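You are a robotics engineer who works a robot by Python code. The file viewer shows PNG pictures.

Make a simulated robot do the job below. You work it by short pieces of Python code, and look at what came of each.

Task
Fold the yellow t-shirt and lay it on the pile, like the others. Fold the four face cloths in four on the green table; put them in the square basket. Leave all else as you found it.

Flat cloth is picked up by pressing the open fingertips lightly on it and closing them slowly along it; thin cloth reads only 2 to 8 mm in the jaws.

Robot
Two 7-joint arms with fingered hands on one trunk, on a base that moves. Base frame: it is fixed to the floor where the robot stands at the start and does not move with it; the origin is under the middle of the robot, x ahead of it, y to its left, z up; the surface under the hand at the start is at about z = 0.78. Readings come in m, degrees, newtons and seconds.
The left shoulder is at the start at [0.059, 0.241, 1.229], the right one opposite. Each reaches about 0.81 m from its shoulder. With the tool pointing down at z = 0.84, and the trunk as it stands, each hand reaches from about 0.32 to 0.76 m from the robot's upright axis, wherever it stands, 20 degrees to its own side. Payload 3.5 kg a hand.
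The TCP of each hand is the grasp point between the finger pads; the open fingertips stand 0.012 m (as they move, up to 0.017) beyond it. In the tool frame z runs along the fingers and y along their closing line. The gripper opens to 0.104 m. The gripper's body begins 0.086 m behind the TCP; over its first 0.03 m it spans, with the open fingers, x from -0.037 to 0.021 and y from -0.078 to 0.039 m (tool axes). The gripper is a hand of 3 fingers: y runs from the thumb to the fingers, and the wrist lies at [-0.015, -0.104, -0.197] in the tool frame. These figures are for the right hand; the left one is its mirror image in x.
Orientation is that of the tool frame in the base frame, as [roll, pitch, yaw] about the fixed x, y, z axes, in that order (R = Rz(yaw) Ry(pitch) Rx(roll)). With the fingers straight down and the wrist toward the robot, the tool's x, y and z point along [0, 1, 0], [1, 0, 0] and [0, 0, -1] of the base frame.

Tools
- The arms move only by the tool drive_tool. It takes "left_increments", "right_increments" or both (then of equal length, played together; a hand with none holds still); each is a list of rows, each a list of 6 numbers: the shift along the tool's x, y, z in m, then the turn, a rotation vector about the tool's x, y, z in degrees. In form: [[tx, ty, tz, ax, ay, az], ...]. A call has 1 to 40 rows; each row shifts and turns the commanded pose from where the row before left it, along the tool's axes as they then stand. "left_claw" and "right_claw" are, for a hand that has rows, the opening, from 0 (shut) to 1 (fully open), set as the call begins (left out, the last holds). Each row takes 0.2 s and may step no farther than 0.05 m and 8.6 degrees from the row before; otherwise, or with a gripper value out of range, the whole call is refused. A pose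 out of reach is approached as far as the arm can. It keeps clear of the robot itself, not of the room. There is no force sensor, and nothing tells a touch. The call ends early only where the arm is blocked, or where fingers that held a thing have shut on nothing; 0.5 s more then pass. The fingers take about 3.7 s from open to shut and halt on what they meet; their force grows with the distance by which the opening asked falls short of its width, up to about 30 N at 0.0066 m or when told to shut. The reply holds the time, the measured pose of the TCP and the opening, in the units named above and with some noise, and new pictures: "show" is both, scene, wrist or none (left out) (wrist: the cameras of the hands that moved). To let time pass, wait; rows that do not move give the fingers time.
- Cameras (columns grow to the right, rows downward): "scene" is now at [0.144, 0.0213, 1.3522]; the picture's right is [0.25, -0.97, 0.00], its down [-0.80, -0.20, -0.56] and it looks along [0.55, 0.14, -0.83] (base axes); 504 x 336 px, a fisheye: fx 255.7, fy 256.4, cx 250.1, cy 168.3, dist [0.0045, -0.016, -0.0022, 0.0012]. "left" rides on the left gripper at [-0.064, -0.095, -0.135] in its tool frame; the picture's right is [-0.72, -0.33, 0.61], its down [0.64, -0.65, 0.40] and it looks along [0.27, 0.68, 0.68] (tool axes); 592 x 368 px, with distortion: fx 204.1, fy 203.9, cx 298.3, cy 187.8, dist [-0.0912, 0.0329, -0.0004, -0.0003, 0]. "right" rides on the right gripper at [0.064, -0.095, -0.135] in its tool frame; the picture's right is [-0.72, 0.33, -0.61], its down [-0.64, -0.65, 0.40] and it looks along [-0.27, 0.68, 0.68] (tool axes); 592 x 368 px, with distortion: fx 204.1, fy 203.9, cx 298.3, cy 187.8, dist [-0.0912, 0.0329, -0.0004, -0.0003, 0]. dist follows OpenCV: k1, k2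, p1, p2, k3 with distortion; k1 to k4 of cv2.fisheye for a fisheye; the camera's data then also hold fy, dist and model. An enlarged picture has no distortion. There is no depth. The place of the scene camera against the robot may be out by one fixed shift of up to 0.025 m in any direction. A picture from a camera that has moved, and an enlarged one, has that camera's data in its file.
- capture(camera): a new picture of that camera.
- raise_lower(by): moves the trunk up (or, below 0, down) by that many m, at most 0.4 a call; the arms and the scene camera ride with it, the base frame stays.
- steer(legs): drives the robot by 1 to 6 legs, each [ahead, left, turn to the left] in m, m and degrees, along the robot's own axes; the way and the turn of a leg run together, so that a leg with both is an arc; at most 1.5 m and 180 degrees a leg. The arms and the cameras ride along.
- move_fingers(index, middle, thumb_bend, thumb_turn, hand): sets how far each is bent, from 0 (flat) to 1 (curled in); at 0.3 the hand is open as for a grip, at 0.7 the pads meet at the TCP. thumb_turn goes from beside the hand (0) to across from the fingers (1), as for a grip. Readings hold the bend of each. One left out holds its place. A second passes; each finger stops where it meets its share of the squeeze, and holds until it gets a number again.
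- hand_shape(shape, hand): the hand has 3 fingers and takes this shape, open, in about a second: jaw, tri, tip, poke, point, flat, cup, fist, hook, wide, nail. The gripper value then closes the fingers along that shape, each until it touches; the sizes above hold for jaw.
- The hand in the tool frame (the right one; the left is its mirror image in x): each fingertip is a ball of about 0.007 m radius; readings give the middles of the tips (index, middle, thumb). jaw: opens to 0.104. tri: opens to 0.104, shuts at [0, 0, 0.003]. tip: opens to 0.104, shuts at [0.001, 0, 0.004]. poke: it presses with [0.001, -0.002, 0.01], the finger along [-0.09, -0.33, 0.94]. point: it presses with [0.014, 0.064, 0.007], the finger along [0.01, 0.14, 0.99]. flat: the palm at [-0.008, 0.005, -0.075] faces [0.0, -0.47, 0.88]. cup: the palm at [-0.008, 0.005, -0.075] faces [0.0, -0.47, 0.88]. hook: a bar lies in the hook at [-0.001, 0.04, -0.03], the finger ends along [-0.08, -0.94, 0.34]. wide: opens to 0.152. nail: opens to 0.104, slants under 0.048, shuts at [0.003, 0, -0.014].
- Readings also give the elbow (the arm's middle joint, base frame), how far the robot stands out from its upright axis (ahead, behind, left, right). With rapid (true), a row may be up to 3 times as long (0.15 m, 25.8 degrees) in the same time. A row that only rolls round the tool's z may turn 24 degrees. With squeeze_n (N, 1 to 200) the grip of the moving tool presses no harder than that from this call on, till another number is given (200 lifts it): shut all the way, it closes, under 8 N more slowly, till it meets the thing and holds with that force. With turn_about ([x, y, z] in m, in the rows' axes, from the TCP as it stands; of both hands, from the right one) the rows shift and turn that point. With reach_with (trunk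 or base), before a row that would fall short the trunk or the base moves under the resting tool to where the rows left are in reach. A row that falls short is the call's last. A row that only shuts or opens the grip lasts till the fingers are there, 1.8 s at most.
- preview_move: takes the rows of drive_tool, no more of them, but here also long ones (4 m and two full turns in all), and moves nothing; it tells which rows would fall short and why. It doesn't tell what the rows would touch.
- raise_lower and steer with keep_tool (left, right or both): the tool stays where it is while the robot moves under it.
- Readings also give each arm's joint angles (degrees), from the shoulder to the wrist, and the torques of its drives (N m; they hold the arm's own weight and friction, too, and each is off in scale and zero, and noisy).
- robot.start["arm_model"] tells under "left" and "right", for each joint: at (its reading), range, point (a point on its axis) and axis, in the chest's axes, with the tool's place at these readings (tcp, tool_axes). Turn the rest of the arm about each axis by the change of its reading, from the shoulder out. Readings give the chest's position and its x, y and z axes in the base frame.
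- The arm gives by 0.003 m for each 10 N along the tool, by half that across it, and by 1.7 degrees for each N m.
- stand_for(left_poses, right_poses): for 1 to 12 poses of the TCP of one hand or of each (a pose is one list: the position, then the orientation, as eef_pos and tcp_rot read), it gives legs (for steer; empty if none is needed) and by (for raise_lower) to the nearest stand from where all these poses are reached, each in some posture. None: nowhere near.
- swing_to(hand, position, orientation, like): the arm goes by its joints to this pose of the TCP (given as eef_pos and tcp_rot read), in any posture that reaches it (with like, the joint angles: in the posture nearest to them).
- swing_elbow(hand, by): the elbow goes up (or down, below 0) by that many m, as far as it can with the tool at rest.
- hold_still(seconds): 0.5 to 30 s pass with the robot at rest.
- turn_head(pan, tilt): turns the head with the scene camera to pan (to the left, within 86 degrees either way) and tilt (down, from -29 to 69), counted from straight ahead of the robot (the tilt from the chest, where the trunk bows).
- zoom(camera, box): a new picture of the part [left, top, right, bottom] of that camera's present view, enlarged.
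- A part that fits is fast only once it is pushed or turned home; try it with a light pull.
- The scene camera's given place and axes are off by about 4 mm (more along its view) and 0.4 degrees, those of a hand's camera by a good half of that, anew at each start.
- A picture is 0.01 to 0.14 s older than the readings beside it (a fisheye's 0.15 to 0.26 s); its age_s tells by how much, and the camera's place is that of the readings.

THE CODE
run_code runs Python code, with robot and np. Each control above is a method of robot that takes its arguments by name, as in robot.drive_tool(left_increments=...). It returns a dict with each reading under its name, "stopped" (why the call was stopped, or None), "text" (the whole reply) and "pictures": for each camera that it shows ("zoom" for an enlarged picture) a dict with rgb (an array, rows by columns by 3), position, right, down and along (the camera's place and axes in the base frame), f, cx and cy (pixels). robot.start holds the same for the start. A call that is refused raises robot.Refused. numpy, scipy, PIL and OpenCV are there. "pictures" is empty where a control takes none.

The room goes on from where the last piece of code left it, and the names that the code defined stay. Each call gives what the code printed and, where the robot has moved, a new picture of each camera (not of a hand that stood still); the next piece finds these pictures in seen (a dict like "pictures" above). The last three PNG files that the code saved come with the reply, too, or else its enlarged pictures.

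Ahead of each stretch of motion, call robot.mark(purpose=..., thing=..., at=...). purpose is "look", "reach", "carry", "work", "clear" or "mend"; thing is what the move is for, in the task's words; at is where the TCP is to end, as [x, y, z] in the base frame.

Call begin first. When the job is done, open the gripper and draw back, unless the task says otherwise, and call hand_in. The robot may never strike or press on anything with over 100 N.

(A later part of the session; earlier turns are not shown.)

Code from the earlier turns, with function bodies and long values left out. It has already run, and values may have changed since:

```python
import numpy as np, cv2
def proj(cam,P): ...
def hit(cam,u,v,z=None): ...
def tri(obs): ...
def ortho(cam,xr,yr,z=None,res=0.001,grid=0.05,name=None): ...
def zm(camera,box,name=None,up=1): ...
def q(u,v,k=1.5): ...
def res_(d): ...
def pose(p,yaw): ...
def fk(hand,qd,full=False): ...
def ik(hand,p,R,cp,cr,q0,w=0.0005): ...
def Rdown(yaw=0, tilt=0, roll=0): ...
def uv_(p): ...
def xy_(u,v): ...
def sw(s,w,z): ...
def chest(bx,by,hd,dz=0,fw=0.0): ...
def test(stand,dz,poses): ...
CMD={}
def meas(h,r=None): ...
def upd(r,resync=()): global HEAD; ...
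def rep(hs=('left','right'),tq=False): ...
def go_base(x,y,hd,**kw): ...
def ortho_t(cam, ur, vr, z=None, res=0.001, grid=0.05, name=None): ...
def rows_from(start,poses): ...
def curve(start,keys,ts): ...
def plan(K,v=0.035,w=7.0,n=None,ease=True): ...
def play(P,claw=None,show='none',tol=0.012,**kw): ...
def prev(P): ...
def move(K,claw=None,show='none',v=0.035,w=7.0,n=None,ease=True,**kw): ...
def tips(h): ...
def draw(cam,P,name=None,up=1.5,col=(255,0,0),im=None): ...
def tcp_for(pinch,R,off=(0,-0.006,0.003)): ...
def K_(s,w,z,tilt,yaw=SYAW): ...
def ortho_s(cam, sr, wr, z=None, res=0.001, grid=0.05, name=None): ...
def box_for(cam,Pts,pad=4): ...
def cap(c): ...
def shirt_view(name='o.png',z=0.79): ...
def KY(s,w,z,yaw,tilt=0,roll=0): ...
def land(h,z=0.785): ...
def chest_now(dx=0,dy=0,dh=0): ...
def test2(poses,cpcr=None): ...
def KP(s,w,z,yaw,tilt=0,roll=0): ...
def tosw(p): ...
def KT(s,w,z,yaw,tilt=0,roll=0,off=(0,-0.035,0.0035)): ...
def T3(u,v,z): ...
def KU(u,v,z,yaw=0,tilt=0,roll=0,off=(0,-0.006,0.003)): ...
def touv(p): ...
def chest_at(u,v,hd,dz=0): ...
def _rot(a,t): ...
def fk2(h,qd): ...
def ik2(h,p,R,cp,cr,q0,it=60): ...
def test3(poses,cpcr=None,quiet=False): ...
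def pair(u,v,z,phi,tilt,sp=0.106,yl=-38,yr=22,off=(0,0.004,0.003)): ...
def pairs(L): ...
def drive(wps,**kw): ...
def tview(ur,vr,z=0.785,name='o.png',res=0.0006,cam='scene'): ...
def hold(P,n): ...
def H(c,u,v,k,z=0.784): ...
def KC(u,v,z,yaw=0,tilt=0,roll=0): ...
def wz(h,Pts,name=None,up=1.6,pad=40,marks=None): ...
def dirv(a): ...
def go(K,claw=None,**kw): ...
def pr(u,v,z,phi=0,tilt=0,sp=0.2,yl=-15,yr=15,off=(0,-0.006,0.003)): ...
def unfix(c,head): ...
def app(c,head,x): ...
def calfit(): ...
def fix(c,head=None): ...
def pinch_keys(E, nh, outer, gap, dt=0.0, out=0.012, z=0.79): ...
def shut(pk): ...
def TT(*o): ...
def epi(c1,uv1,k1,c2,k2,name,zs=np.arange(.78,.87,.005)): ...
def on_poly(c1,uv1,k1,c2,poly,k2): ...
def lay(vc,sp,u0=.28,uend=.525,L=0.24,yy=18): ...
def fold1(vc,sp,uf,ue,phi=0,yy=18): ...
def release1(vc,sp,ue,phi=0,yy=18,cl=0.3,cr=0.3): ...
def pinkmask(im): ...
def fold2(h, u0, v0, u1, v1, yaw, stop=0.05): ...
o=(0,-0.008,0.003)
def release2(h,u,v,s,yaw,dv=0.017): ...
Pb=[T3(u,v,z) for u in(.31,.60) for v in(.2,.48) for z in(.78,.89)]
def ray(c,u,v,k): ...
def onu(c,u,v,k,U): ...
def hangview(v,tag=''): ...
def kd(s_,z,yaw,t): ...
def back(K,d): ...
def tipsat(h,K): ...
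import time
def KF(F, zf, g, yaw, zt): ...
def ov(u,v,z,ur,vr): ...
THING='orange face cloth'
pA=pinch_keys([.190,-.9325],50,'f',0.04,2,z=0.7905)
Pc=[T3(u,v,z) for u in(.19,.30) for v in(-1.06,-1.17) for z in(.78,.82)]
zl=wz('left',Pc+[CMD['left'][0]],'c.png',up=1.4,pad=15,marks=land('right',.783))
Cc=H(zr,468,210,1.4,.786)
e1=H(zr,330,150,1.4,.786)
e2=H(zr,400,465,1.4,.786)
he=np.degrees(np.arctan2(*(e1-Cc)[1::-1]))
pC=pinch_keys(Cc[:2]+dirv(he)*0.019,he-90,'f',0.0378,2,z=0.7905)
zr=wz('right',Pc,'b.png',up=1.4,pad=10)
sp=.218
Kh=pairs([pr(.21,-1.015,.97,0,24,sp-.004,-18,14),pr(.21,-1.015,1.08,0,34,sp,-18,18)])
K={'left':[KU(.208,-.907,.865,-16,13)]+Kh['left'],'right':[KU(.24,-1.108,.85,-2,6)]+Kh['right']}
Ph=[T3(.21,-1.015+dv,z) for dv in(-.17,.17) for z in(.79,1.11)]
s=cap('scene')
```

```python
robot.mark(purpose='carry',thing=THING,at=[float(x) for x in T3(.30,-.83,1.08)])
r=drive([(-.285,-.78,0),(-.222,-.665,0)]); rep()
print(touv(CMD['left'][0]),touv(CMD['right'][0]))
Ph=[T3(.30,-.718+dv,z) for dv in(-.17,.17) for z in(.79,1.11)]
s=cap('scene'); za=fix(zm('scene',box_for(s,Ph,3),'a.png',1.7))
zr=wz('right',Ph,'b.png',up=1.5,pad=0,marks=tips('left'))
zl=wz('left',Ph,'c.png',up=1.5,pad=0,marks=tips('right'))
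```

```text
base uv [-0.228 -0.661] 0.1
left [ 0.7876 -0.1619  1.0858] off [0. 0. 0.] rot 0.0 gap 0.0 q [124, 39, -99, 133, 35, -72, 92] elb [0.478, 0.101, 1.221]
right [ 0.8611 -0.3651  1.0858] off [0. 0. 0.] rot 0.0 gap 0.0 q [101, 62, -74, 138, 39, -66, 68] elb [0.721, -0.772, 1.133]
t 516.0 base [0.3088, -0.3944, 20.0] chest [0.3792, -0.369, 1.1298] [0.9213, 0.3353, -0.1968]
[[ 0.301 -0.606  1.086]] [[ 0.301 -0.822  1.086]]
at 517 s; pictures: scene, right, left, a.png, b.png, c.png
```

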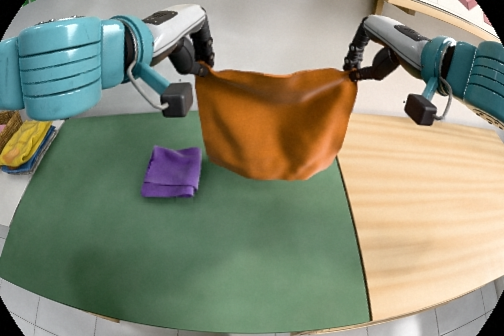

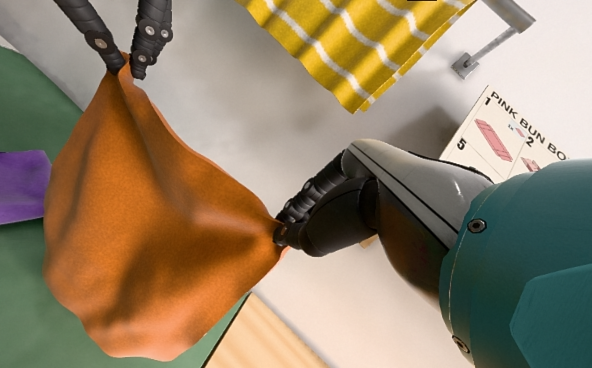

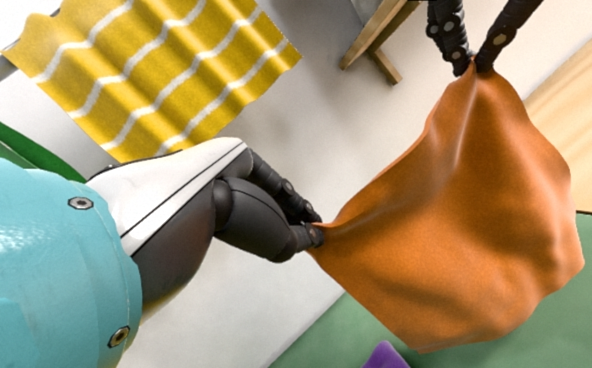

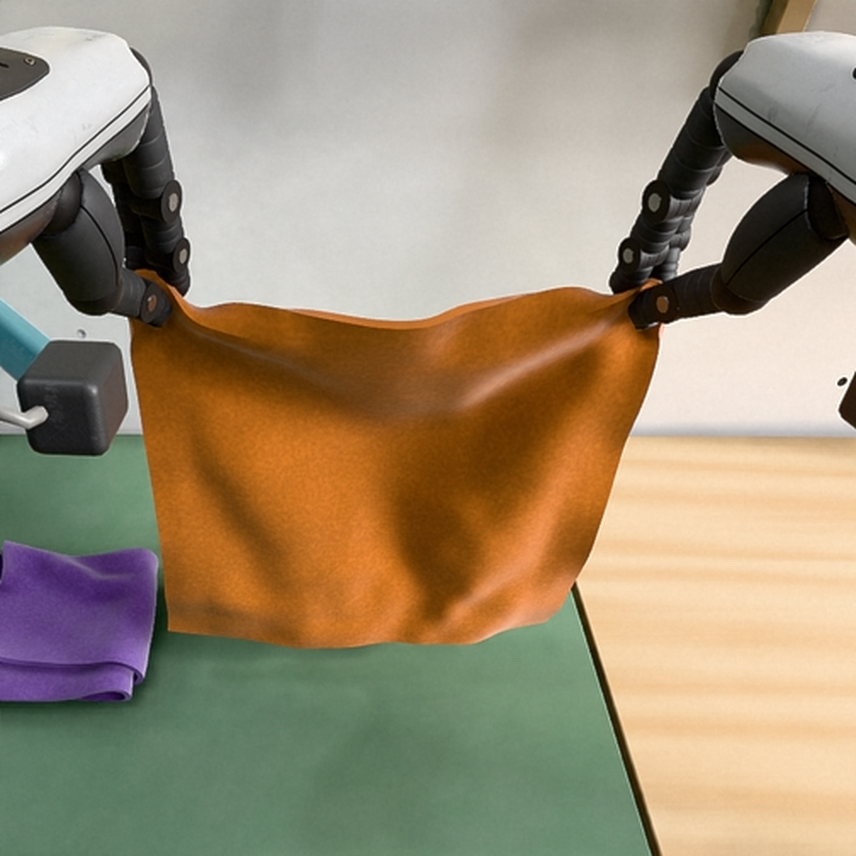

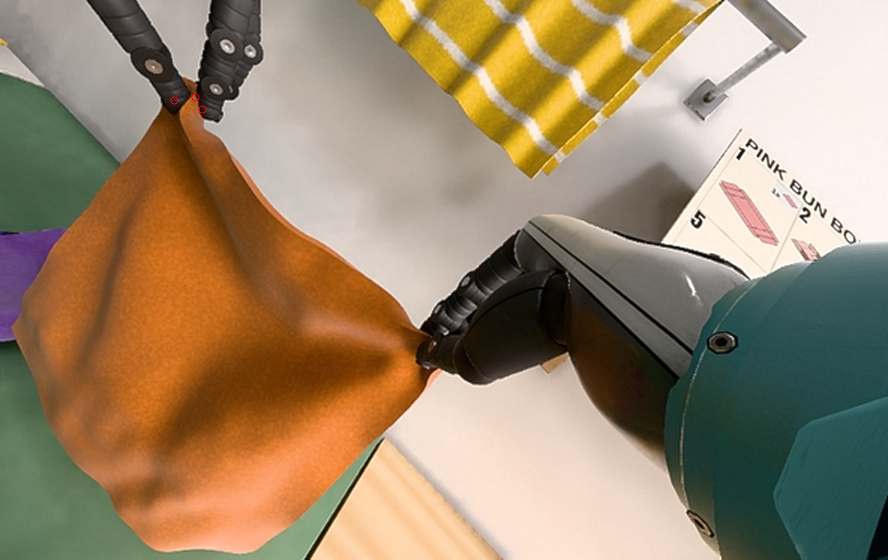

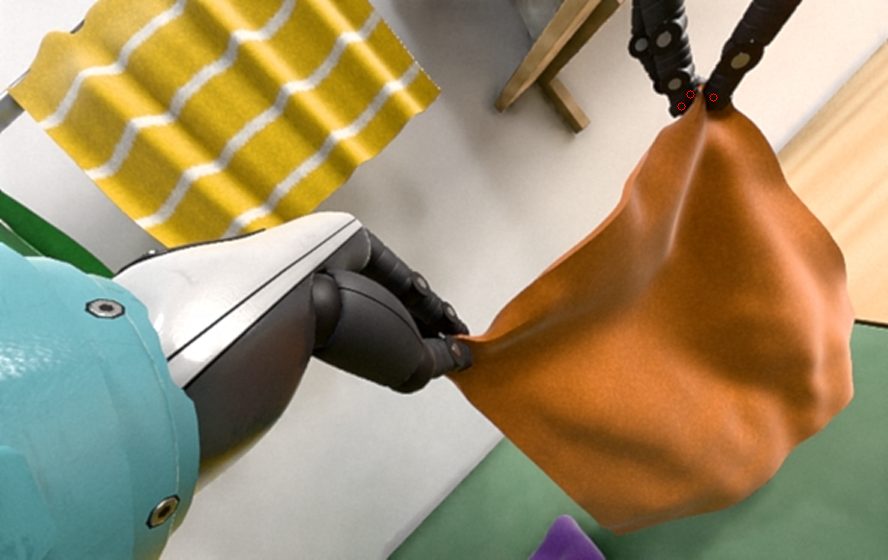

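```python
time.sleep(2.0)
vc,sp=-.724,.226
K=pairs([pr(u,vc,z,0,t,sp,-18,18) for u,z,t in [(.286,1.047,28),(.294,1.026,25),(.338,1.013,21),(.408,.96,15),(.476,.876,10),(.515,.835,10)]])
robot.mark(purpose='work',thing=THING,at=[float(x) for x in K['right'][-1][0]])
go(K,v=0.022); rep()
zc=tview((.20,.60),(-.92,-.52))
```

```text
left [ 0.9954 -0.0945  0.8399] off [-0.2 -0.5  0.9] rot 0.2 gap 0.0 q [96, 7, -107, 46, 70, -32, 40] elb [0.594, -0.023, 1.09]
right [ 1.0711 -0.3033  0.8393] off [-0.3  0.1  0.3] rot 0.3 gap 0.0 q [88, 26, -86, 56, 65, -36, 22] elb [0.776, -0.594, 1.06]
t 521.8 base [0.3089, -0.3939, 20.0] chest [0.3792, -0.3689, 1.1297] [0.9214, 0.3353, -0.1966]
at 522 s; pictures: scene, right, left, o.png
```

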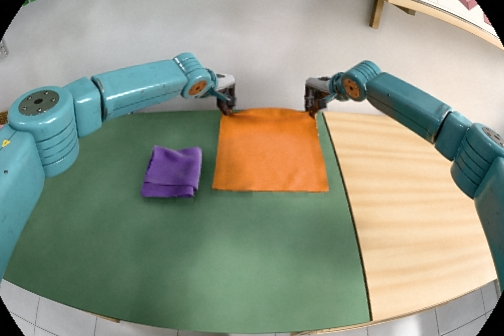

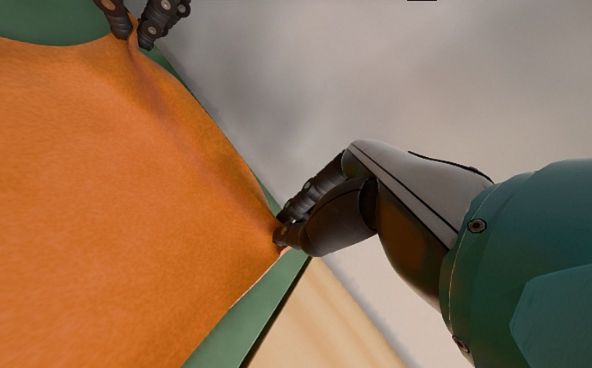

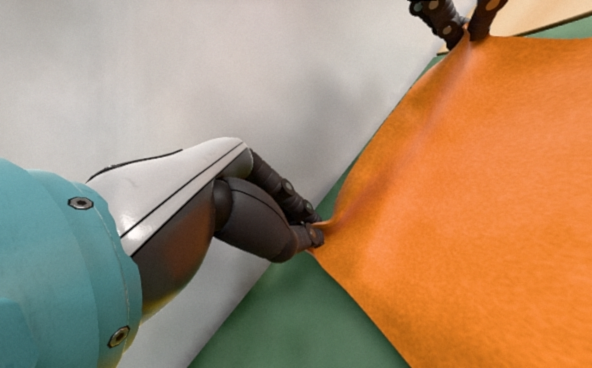

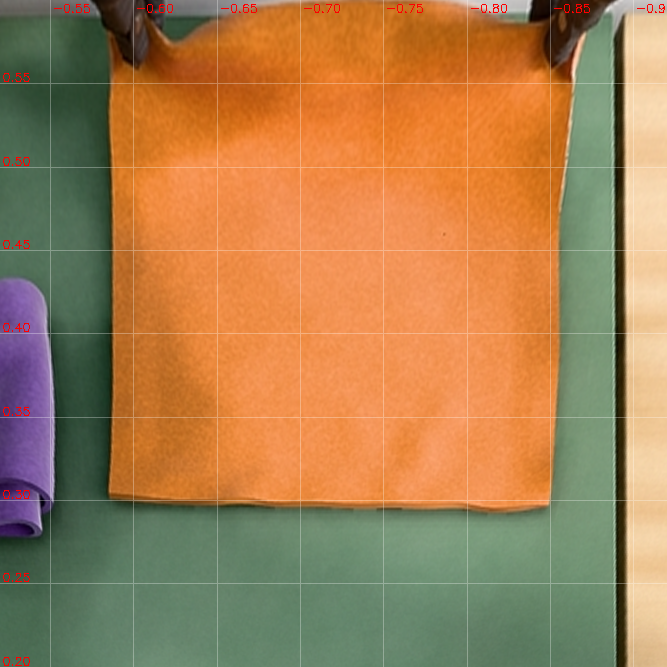

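```python
vc,ue,phi=-.720,.320,-1.0
K=fold1(vc,sp,.515,ue,phi)
robot.mark(purpose='work',thing=THING,at=[float(x) for x in K['right'][-1][0]])
go(K,v=0.024); rep()
zc=tview((.22,.52),(-.92,-.52))
```

```text
left [ 0.8109 -0.1562  0.8092] off [-0.1 -0.1  0.5] rot 0.3 gap 0.0 q [83, 34, -109, 114, -12, -64, 102] elb [0.499, 0.086, 1.031]
right [ 0.8839 -0.3682  0.8088] off [ 0.5 -0.4  0.1] rot 0.3 gap 0.0 q [56, 56, -79, 120, -14, -47, 84] elb [0.69, -0.761, 0.993]
t 525.4 base [0.3089, -0.3939, 20.0] chest [0.3793, -0.3688, 1.1295] [0.9213, 0.3352, -0.1968]
at 526 s; pictures: scene, right, left, o.png
```

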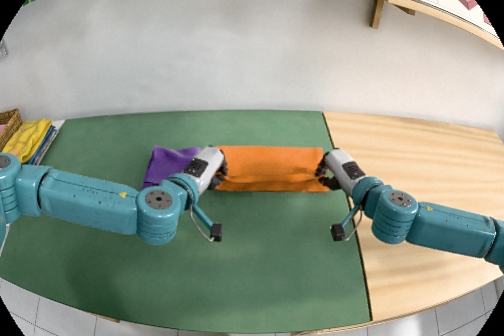

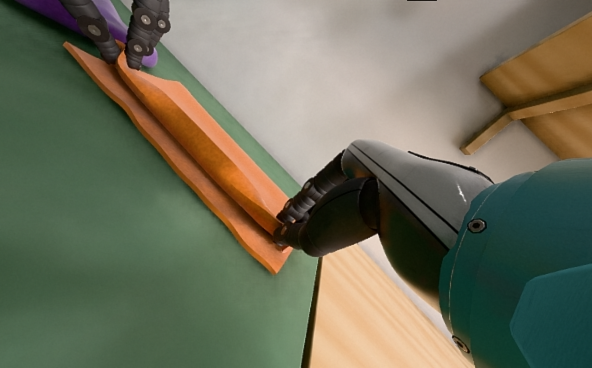

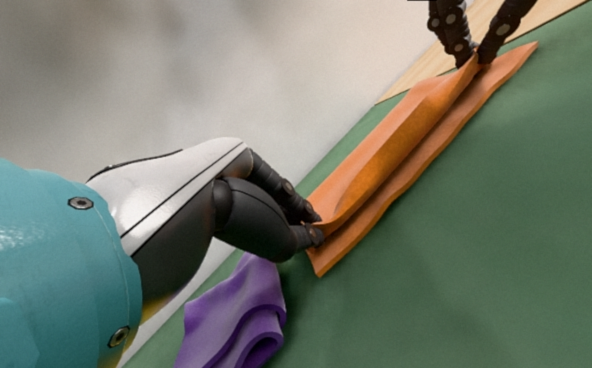

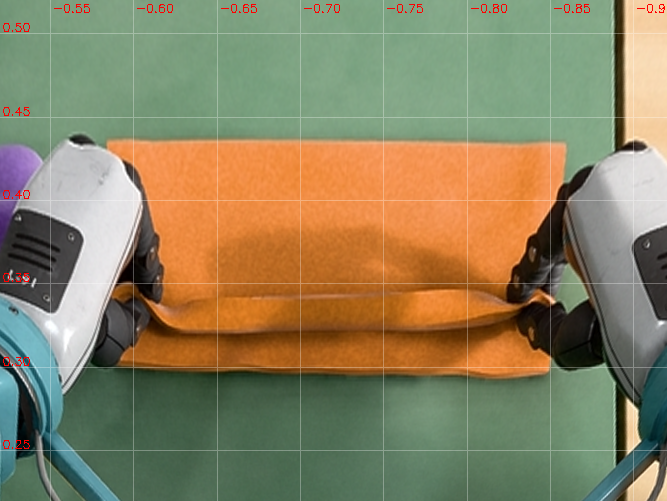

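```python
robot.mark(purpose='clear',thing=THING,at=[float(x) for x in T3(.275,vc-sp/2,.855)])
K=pairs([pr(ue-.002,vc,.805,phi,31,sp+.003,-18,18),pr(ue-.018,vc,.812,phi,31,sp+.005,-18,18),pr(ue-.036,vc,.82,phi,29,sp+.007,-18,18),pr(ue-.044,vc,.855,phi,22,sp+.01,-18,18)])
go(K,v=0.012,ease=False,wait=2,claw={'left':.32,'right':.32}); rep()
zc=tview((.22,.52),(-.92,-.52))
```

```text
left [ 0.769  -0.1663  0.8601] off [0.2 0.1 0.1] rot 0.2 gap 0.0327 q [91, 37, -106, 128, 8, -71, 93] elb [0.498, 0.099, 1.072]
right [ 0.8447 -0.3875  0.8597] off [ 0.3 -0.5 -0.3] rot 0.3 gap 0.0338 q [66, 62, -80, 134, 8, -58, 73] elb [0.697, -0.779, 1.035]
t 528.5 base [0.3089, -0.3939, 20.0] chest [0.379, -0.3689, 1.1304] [0.9215, 0.3353, -0.196]
at 529 s; pictures: scene, right, left, o.png
```

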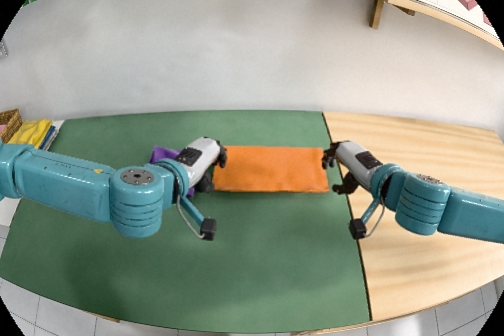

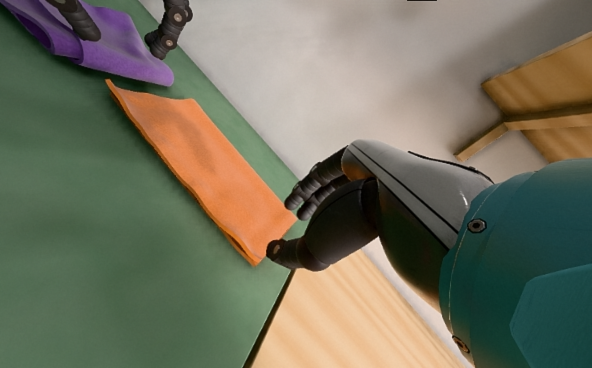

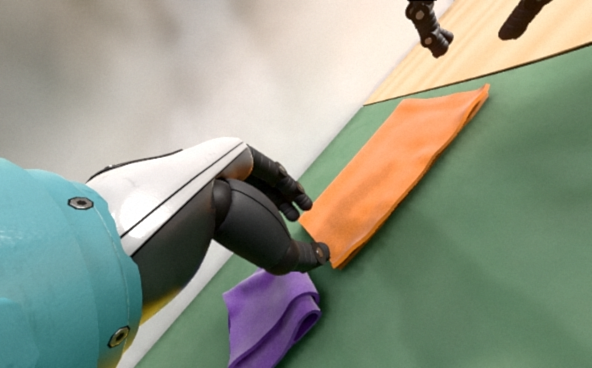

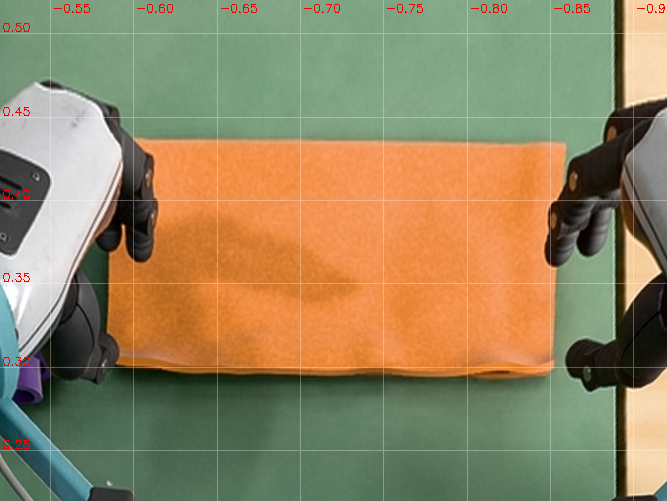

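```python
THING='purple face cloth'
pP=pinch_keys([.356,-.5515],-90,'f',0.048,4,z=0.793)
robot.mark(purpose='reach',thing=THING,at=[float(x) for x in pP['down'][1][0]])
go({'left':[KC(.32,-.565,.87,-55,10),KC(pP['c'][0]-.003,pP['c'][1]-.002,.85,-86,-2),KC(*pP['c'],.826,-90,-4)]},claw={'left':0.47},v=0.025); rep(('left',))
Pm=[T3(u,v,z) for u in(.27,.44) for v in(-.47,-.60) for z in(.78,.82)]
zl=wz('left',Pm,'c.png',up=1.4,pad=5,marks=land('left',0.795))
zr=wz('right',Pm,'b.png',up=1.4,pad=5,marks=land('left',0.783))
```

```text
left [ 0.8139 -0.0748  0.8258] off [-0.1 -0.3 -0.2] rot 0.3 gap 0.0471 q [76, 26, -62, 67, 91, -77, -58] elb [0.521, 0.058, 1.017]
t 532.9 base [0.3089, -0.3939, 20.0] chest [0.3791, -0.3689, 1.1298] [0.9214, 0.3353, -0.1965]
at 533 s; pictures: scene, left, c.png, b.png
```

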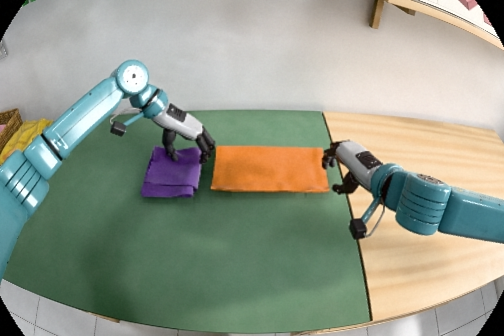

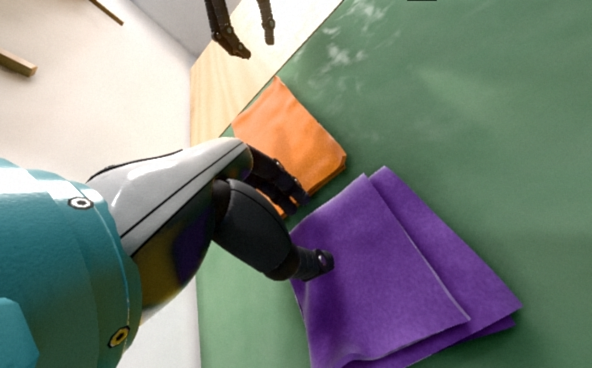

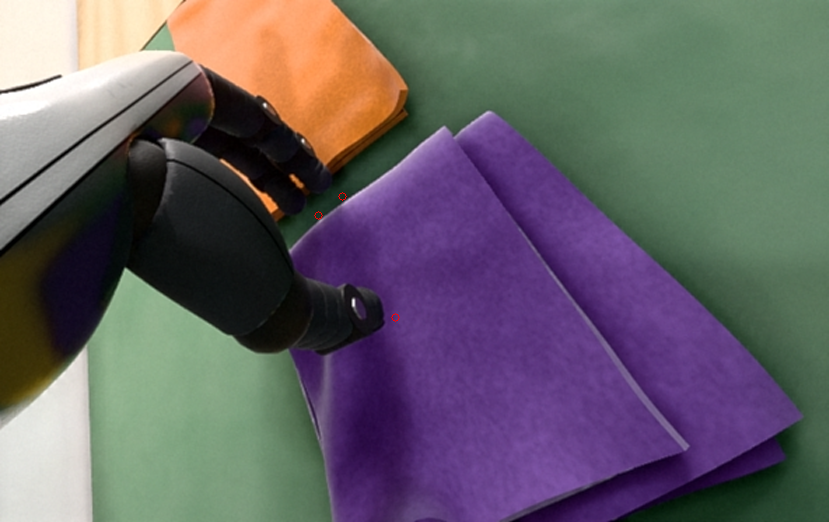

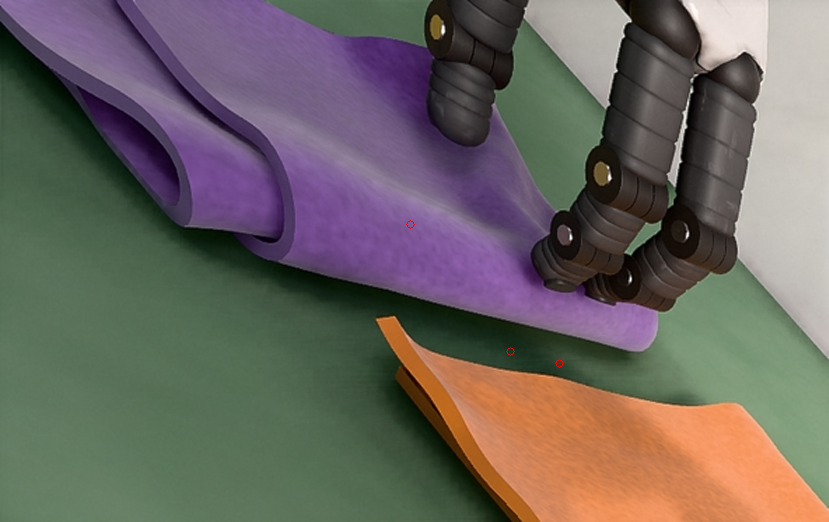

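```python
go({'left':[pP['down'][1]]},v=0.012); shut({'left':pP}); rep(('left',))
pO=pinch_keys([.3675,-.5855],90,'f',0.040,2,z=0.7902)
robot.mark(purpose='carry',thing=THING,at=[float(x) for x in T3(.31,-.38,1.04)])
K={'left':[KU(.356,-.508,.85,-90,4,off=o),KU(.35,-.465,.94,-80,8,off=o),KU(.33,-.41,1.01,-40,13,off=o),KU(.312,-.375,1.04,0,16,off=o)],
   'right':[KC(.30,-.82,.868,30,18),KC(.33,-.76,.872,55,10),KC(.36,-.66,.855,82,1),KC(*pO['c'],.818,90,-2)]}
go(K,v=0.028,w=7,claw={'right':0.385}); rep()
pL=CMD['left'][0]; s=cap('scene')
Pb2=[pL+[0,0,.03],pL+[0,0,-.16],pL+[0,.1,0],pL+[0,-.1,0]]
zs=fix(zm('scene',box_for(s,Pb2,10),'a.png',1.5))
zl=wz('left',Pb2,'c.png',up=1.2,pad=10,marks=tips('left'))
zr=wz('right',[T3(u,v,.78) for u in(.29,.44) for v in(-.56,-.66)],'b.png',up=1.3,pad=10)
```

```text
left [ 0.8111 -0.0646  0.7986] off [ 1.2 -1.4  5.6] rot 0.4 gap 0.0059 q [73, 27, -61, 65, 91, -75, -63] elb [0.514, 0.057, 1.004]
t 536.8 base [0.3088, -0.3939, 20.0] chest [0.3783, -0.3694, 1.1299] [0.9215, 0.3356, -0.1956]
left [0.726  0.0605 1.0448] off [ 0.5 -0.4 -0.3] rot 0.3 gap 0.0 q [82, 65, -49, 126, 53, -82, 53] elb [0.36, 0.162, 1.094]
right [ 0.8491 -0.1357  0.8175] off [ 1.1 -1.1 -0.5] rot 0.2 gap 0.039 q [88, -2, -85, 39, 107, -62, -58] elb [0.741, -0.451, 1.059]
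t 542.0 base [0.3089, -0.3939, 20.0] chest [0.3791, -0.3688, 1.13] [0.9214, 0.3353, -0.1964]
at 542 s; pictures: scene, right, left, a.png, c.png, b.png
```

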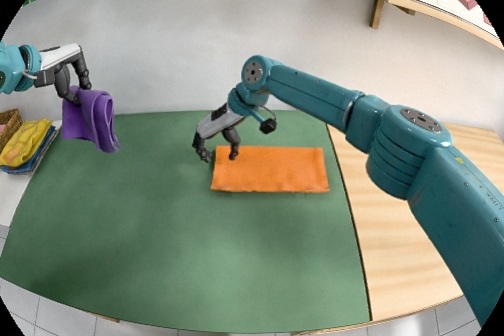

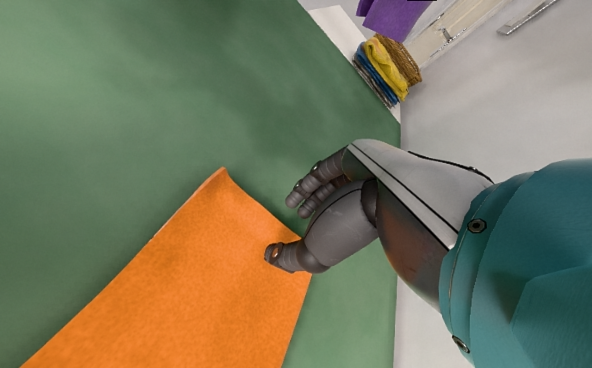

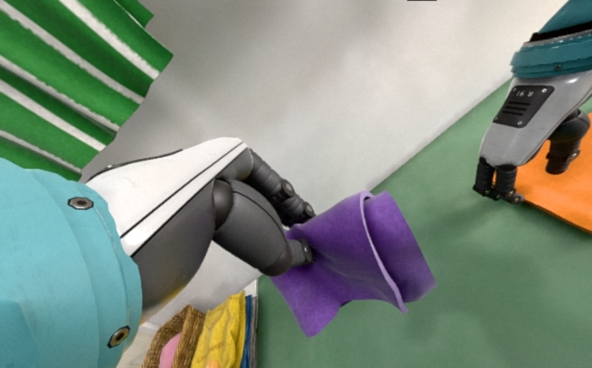

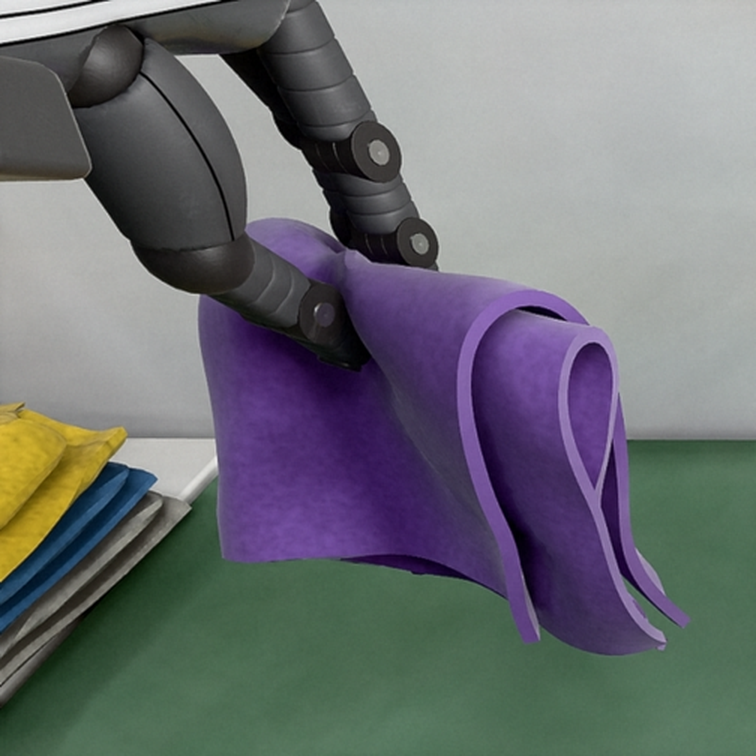

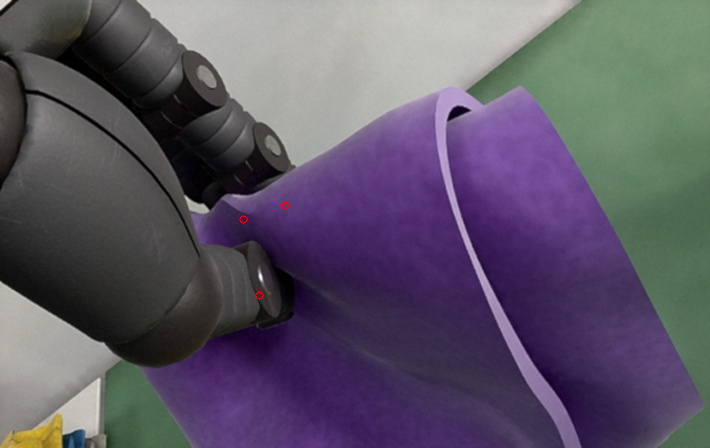

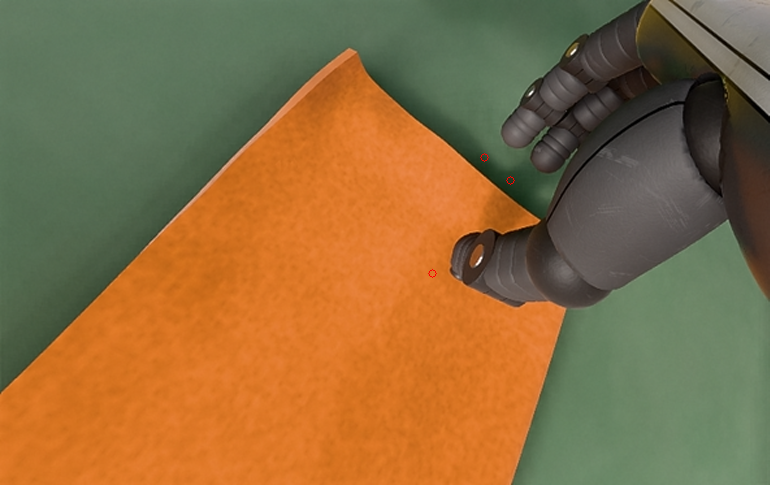

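```python
THING='orange face cloth'
pO=pinch_keys([.3675,-.584],90,'f',0.040,2,z=0.7902)
robot.mark(purpose='reach',thing=THING,at=[float(x) for x in pO['down'][1][0]])
go({'right':[pO['down'][1]]},v=0.012); shut({'right':pO}); rep(('right',))
K=fold2('right',.3675,-.5855,.364,-.855,90,stop=0.052)
robot.mark(purpose='work',thing=THING,at=[float(x) for x in K['right'][-1][0]])
go(K,v=0.022); rep(('right',))
zc=tview((.24,.52),(-.92,-.64))
```

```text
right [ 0.8517 -0.143   0.7943] off [ 0.9 -0.5  4.1] rot 0.4 gap 0.0004 q [86, -2, -87, 38, 109, -59, -61] elb [0.74, -0.454, 1.048]
t 545.6 base [0.3089, -0.394, 20.0] chest [0.3785, -0.3693, 1.1299] [0.9216, 0.3352, -0.1958]
right [ 0.9138 -0.3226  0.8195] off [ 1.  -0.6  0.1] rot 0.2 gap 0.0 q [69, 26, -59, 36, 139, -81, -103] elb [0.749, -0.607, 0.986]
t 548.8 base [0.3089, -0.3939, 20.0] chest [0.3794, -0.3687, 1.1291] [0.9213, 0.3352, -0.1973]
at 549 s; pictures: scene, right, o.png
```

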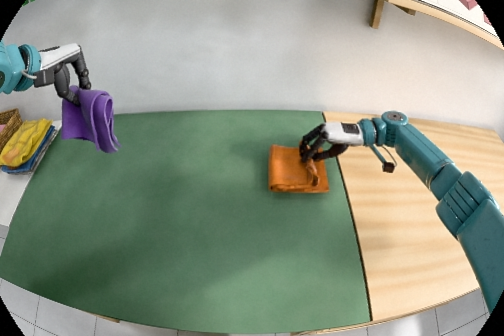

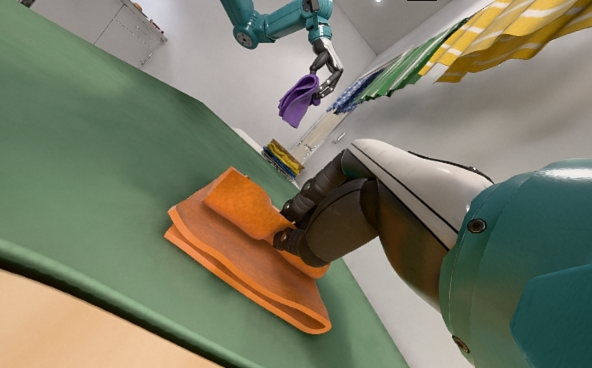

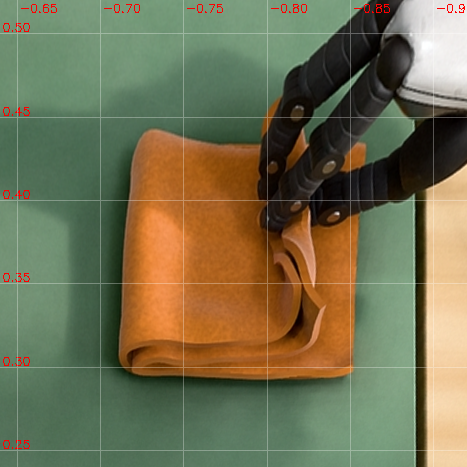

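```python
u_,v_=.3645,-.817
go({'right':[KU(u_,v_,.811,90,41,off=o)]},v=0.012,ease=False)
robot.mark(purpose='clear',thing=THING,at=[float(x) for x in T3(.36,-.87,.865)])
go({'right':[KU(u_,v_-.004,.813,90,41,off=o),KU(u_,v_-.022,.820,90,40,off=o),KU(u_,v_-.044,.827,89,38,off=o),KU(u_-.004,v_-.052,.866,88,28,off=o)]},v=0.012,ease=False,wait=2,claw={'right':0.31}); rep(('right',))
zc=tview((.24,.52),(-.92,-.64))
Pm=[T3(u,v,z) for u in(.28,.45) for v in(-.70,-.87) for z in(.78,.82)]
zr=wz('right',Pm,'b.png',up=1.3,pad=3,marks=tips('right'))
```

```text
right [ 0.9317 -0.3851  0.872 ] off [ 0.7 -1.1 -0.4] rot 0.2 gap 0.034 q [74, 41, -63, 56, 134, -76, -88] elb [0.7521, -0.677, 1.027]
t 552.9 base [0.3089, -0.3939, 20.0] chest [0.3792, -0.3688, 1.1301] [0.9214, 0.3353, -0.1964]
at 554 s; pictures: scene, right, o.png, b.png
```

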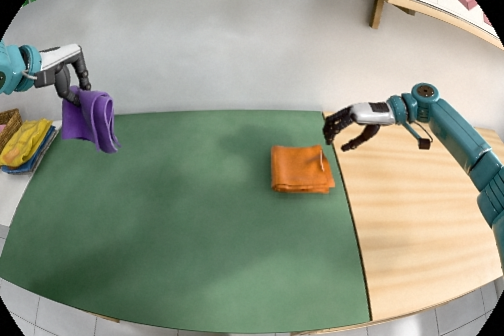

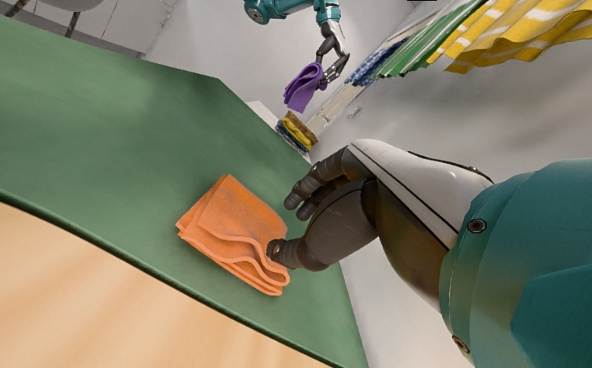

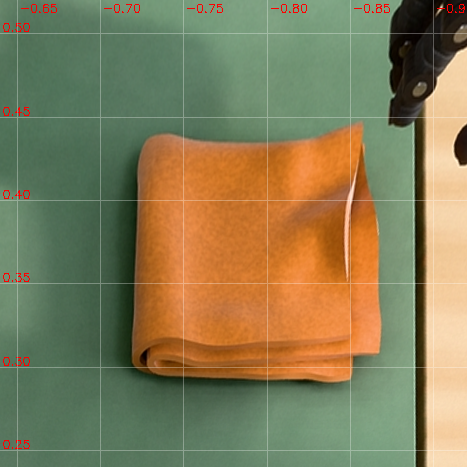

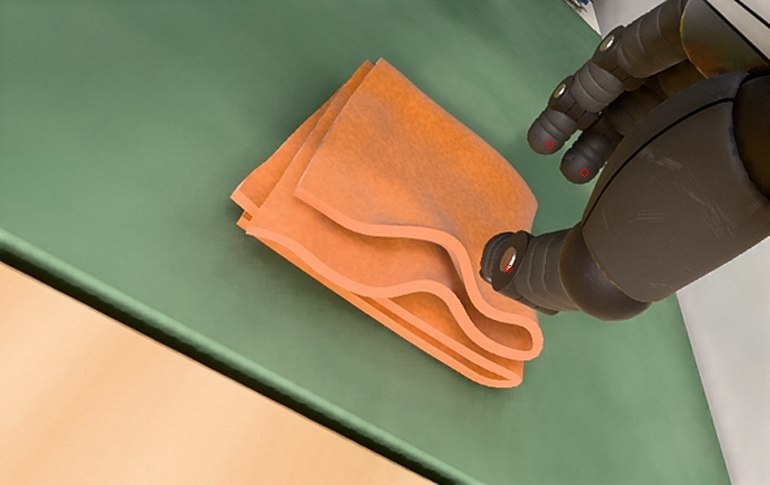

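```python
pO=pinch_keys([.365,-.721],89,'f',0.048,4,z=0.793)
robot.mark(purpose='reach',thing=THING,at=[float(x) for x in pO['down'][1][0]])
go({'right':[KC(.362,-.805,.878,89,16),KC(pO['c'][0],pO['c'][1]-.008,.85,89,0),KC(*pO['c'],.825,89,-4)]},claw={'right':0.47},v=0.025); rep(('right',))
zr=wz('right',[T3(u,v,.78) for u in(.29,.44) for v in(-.69,-.79)],'c.png',up=1.3,pad=10,marks=land('right',0.795))
```

```text
right [ 0.8937 -0.2673  0.8249] off [ 0.9 -0.6 -0.1] rot 0.0 gap 0.0477 q [87, 22, -83, 62, 105, -65, -56] elb [0.775, -0.574, 1.058]
t 555.5 base [0.3089, -0.3939, 20.0] chest [0.3791, -0.3688, 1.1301] [0.9214, 0.3352, -0.1964]
at 556 s; pictures: scene, right, c.png
```

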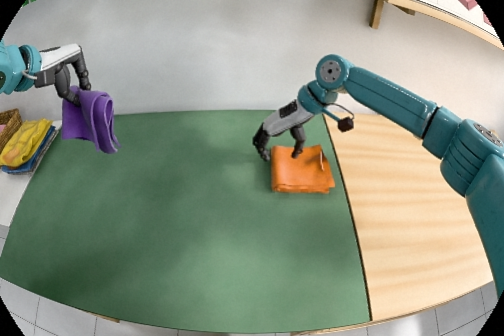

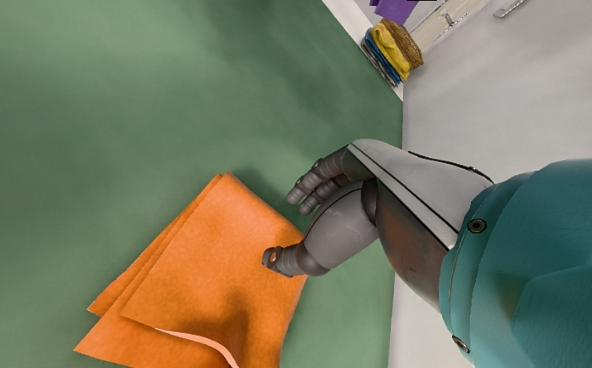

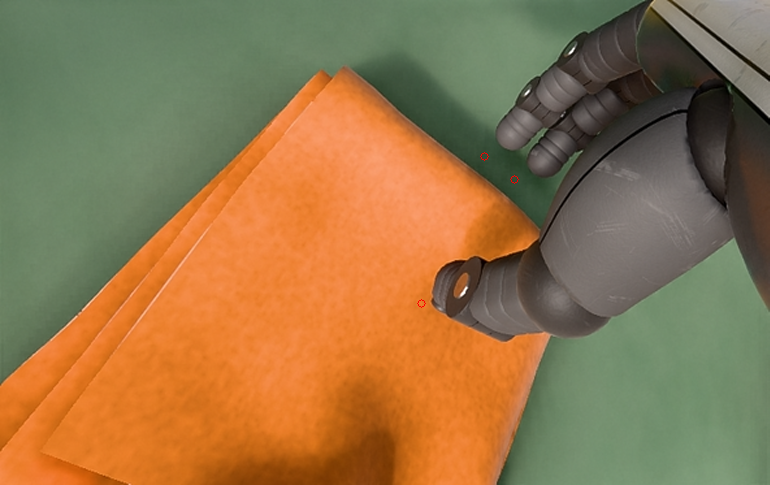

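```python
go({'right':[pO['down'][1]]},v=0.012); shut({'right':pO}); rep(('right',))
robot.mark(purpose='carry',thing=THING,at=[float(x) for x in T3(.30,-.875,1.06)])
Kr=[KU(.362,-.765,.85,87,4,off=o),KU(.335,-.79,.94,68,8,off=o),KU(.312,-.835,1.025,32,13,off=o),KU(.302,-.875,1.06,4,16,off=o)]
for k in Kr: print('wrist',touv(k[0]+k[1]@[-.015,-.104,-.197]))
go({'right':Kr},v=0.028,w=7); rep()
pR=CMD['right'][0]; s=cap('scene')
Pb2=[pR+[0,0,.03],pR+[0,0,-.16],pR+[0,.1,0],pR+[0,-.1,0]]
zs=fix(zm('scene',box_for(s,Pb2,10),'a.png',1.5))
zr=wz('right',Pb2,'c.png',up=1.2,pad=10,marks=tips('right'))
```

```text
right [ 0.898  -0.2775  0.7985] off [1.3 0.5 5.5] rot 0.3 gap 0.008 q [85, 23, -84, 60, 106, -62, -61] elb [0.772, -0.578, 1.046]
t 559.4 base [0.3089, -0.394, 20.0] chest [0.3785, -0.3691, 1.1296] [0.9216, 0.335, -0.196]
wrist [[ 0.371 -0.875  1.043]]
wrist [[ 0.303 -0.91   1.125]]
wrist [[ 0.202 -0.921  1.198]]
wrist [[ 0.156 -0.9    1.226]]
left [0.7261 0.0605 1.0444] off [ 0.6 -0.4 -0.7] rot 0.3 gap 0.0 q [81, 65, -49, 126, 53, -82, 53] elb [0.36, 0.162, 1.094]
right [ 0.8874 -0.4132  1.0657] off [ 1.3 -1.   0.6] rot 0.2 gap 0.0 q [112, 60, -81, 128, 58, -78, 66] elb [0.725, -0.761, 1.164]
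t 563.5 base [0.3089, -0.3939, 20.0] chest [0.3792, -0.3688, 1.13] [0.9214, 0.3353, -0.1964]
at 564 s; pictures: scene, right, a.png, c.png
```

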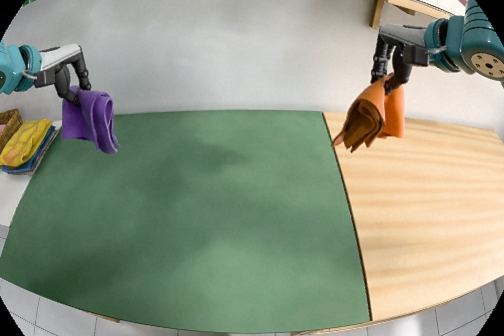

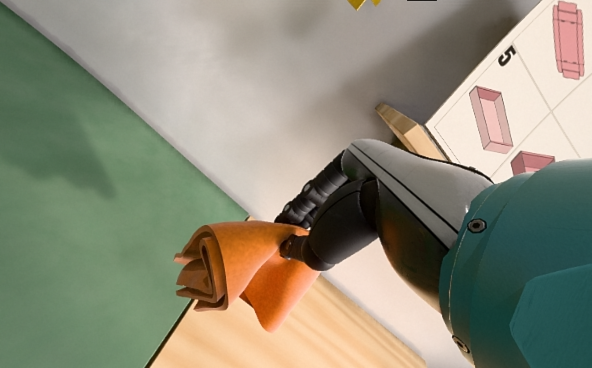

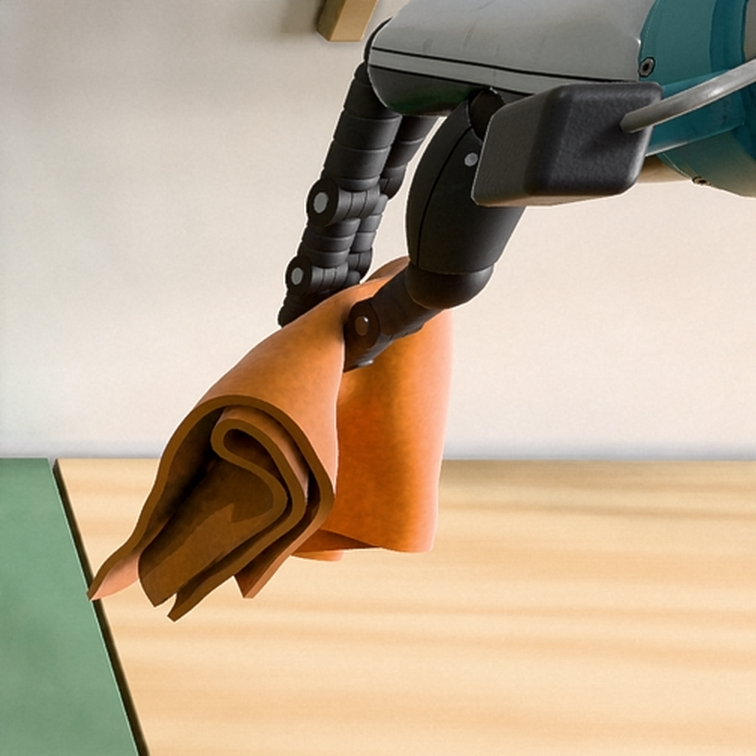

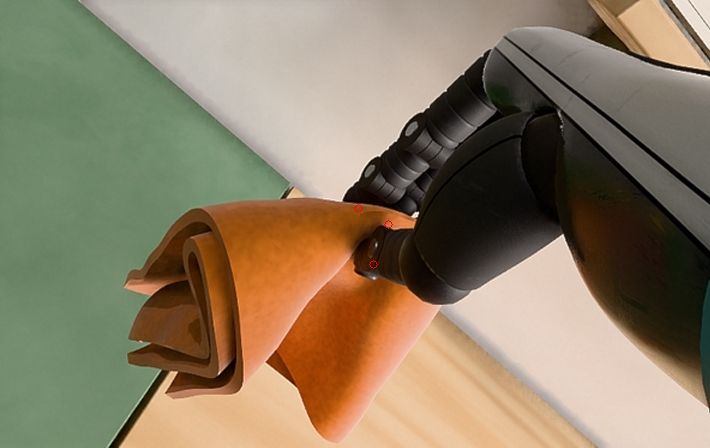

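```python
robot.mark(purpose='carry',thing='purple and orange face cloths',at=[float(x) for x in T3(.36,.11,1.06)])
r=drive([(-.277,-.40,0),(-.277,.14,0),(-.175,.32,0)]); rep()
print(touv(CMD['left'][0]),touv(CMD['right'][0]))
s=cap('scene'); zs=fix(zm('scene',box_for(s,Pb,5),'a.png',1.6))
pL=CMD['left'][0]; Pb2=[pL+[0,0,.03],pL+[0,0,-.16],pL+[0,.1,0],pL+[0,-.1,0]]
zs2=fix(zm('scene',box_for(s,Pb2,10),'b.png',1.5))
zl=wz('left',Pb2+Pb,'c.png',up=1.6,pad=5,marks=tips('left'))
```

```text
base uv [-0.175  0.317] 0.1
left [0.4395 0.998  1.0442] off [0. 0. 0.] rot 0.0 gap 0.0 q [81, 65, -49, 126, 53, -82, 53] elb [0.073, 1.098, 1.094]
right [0.6022 0.5247 1.0652] off [0. 0. 0.] rot 0.0 gap 0.0 q [112, 60, -81, 128, 58, -79, 66] elb [0.442, 0.176, 1.164]
t 570.1 base [0.025, 0.5436, 20.0] chest [0.094, 0.5674, 1.13] [0.9203, 0.3382, -0.1965]
[[0.369 0.603 1.044]] [[0.361 0.103 1.065]]
at 571 s; pictures: scene, right, left, a.png, b.png, c.png
```

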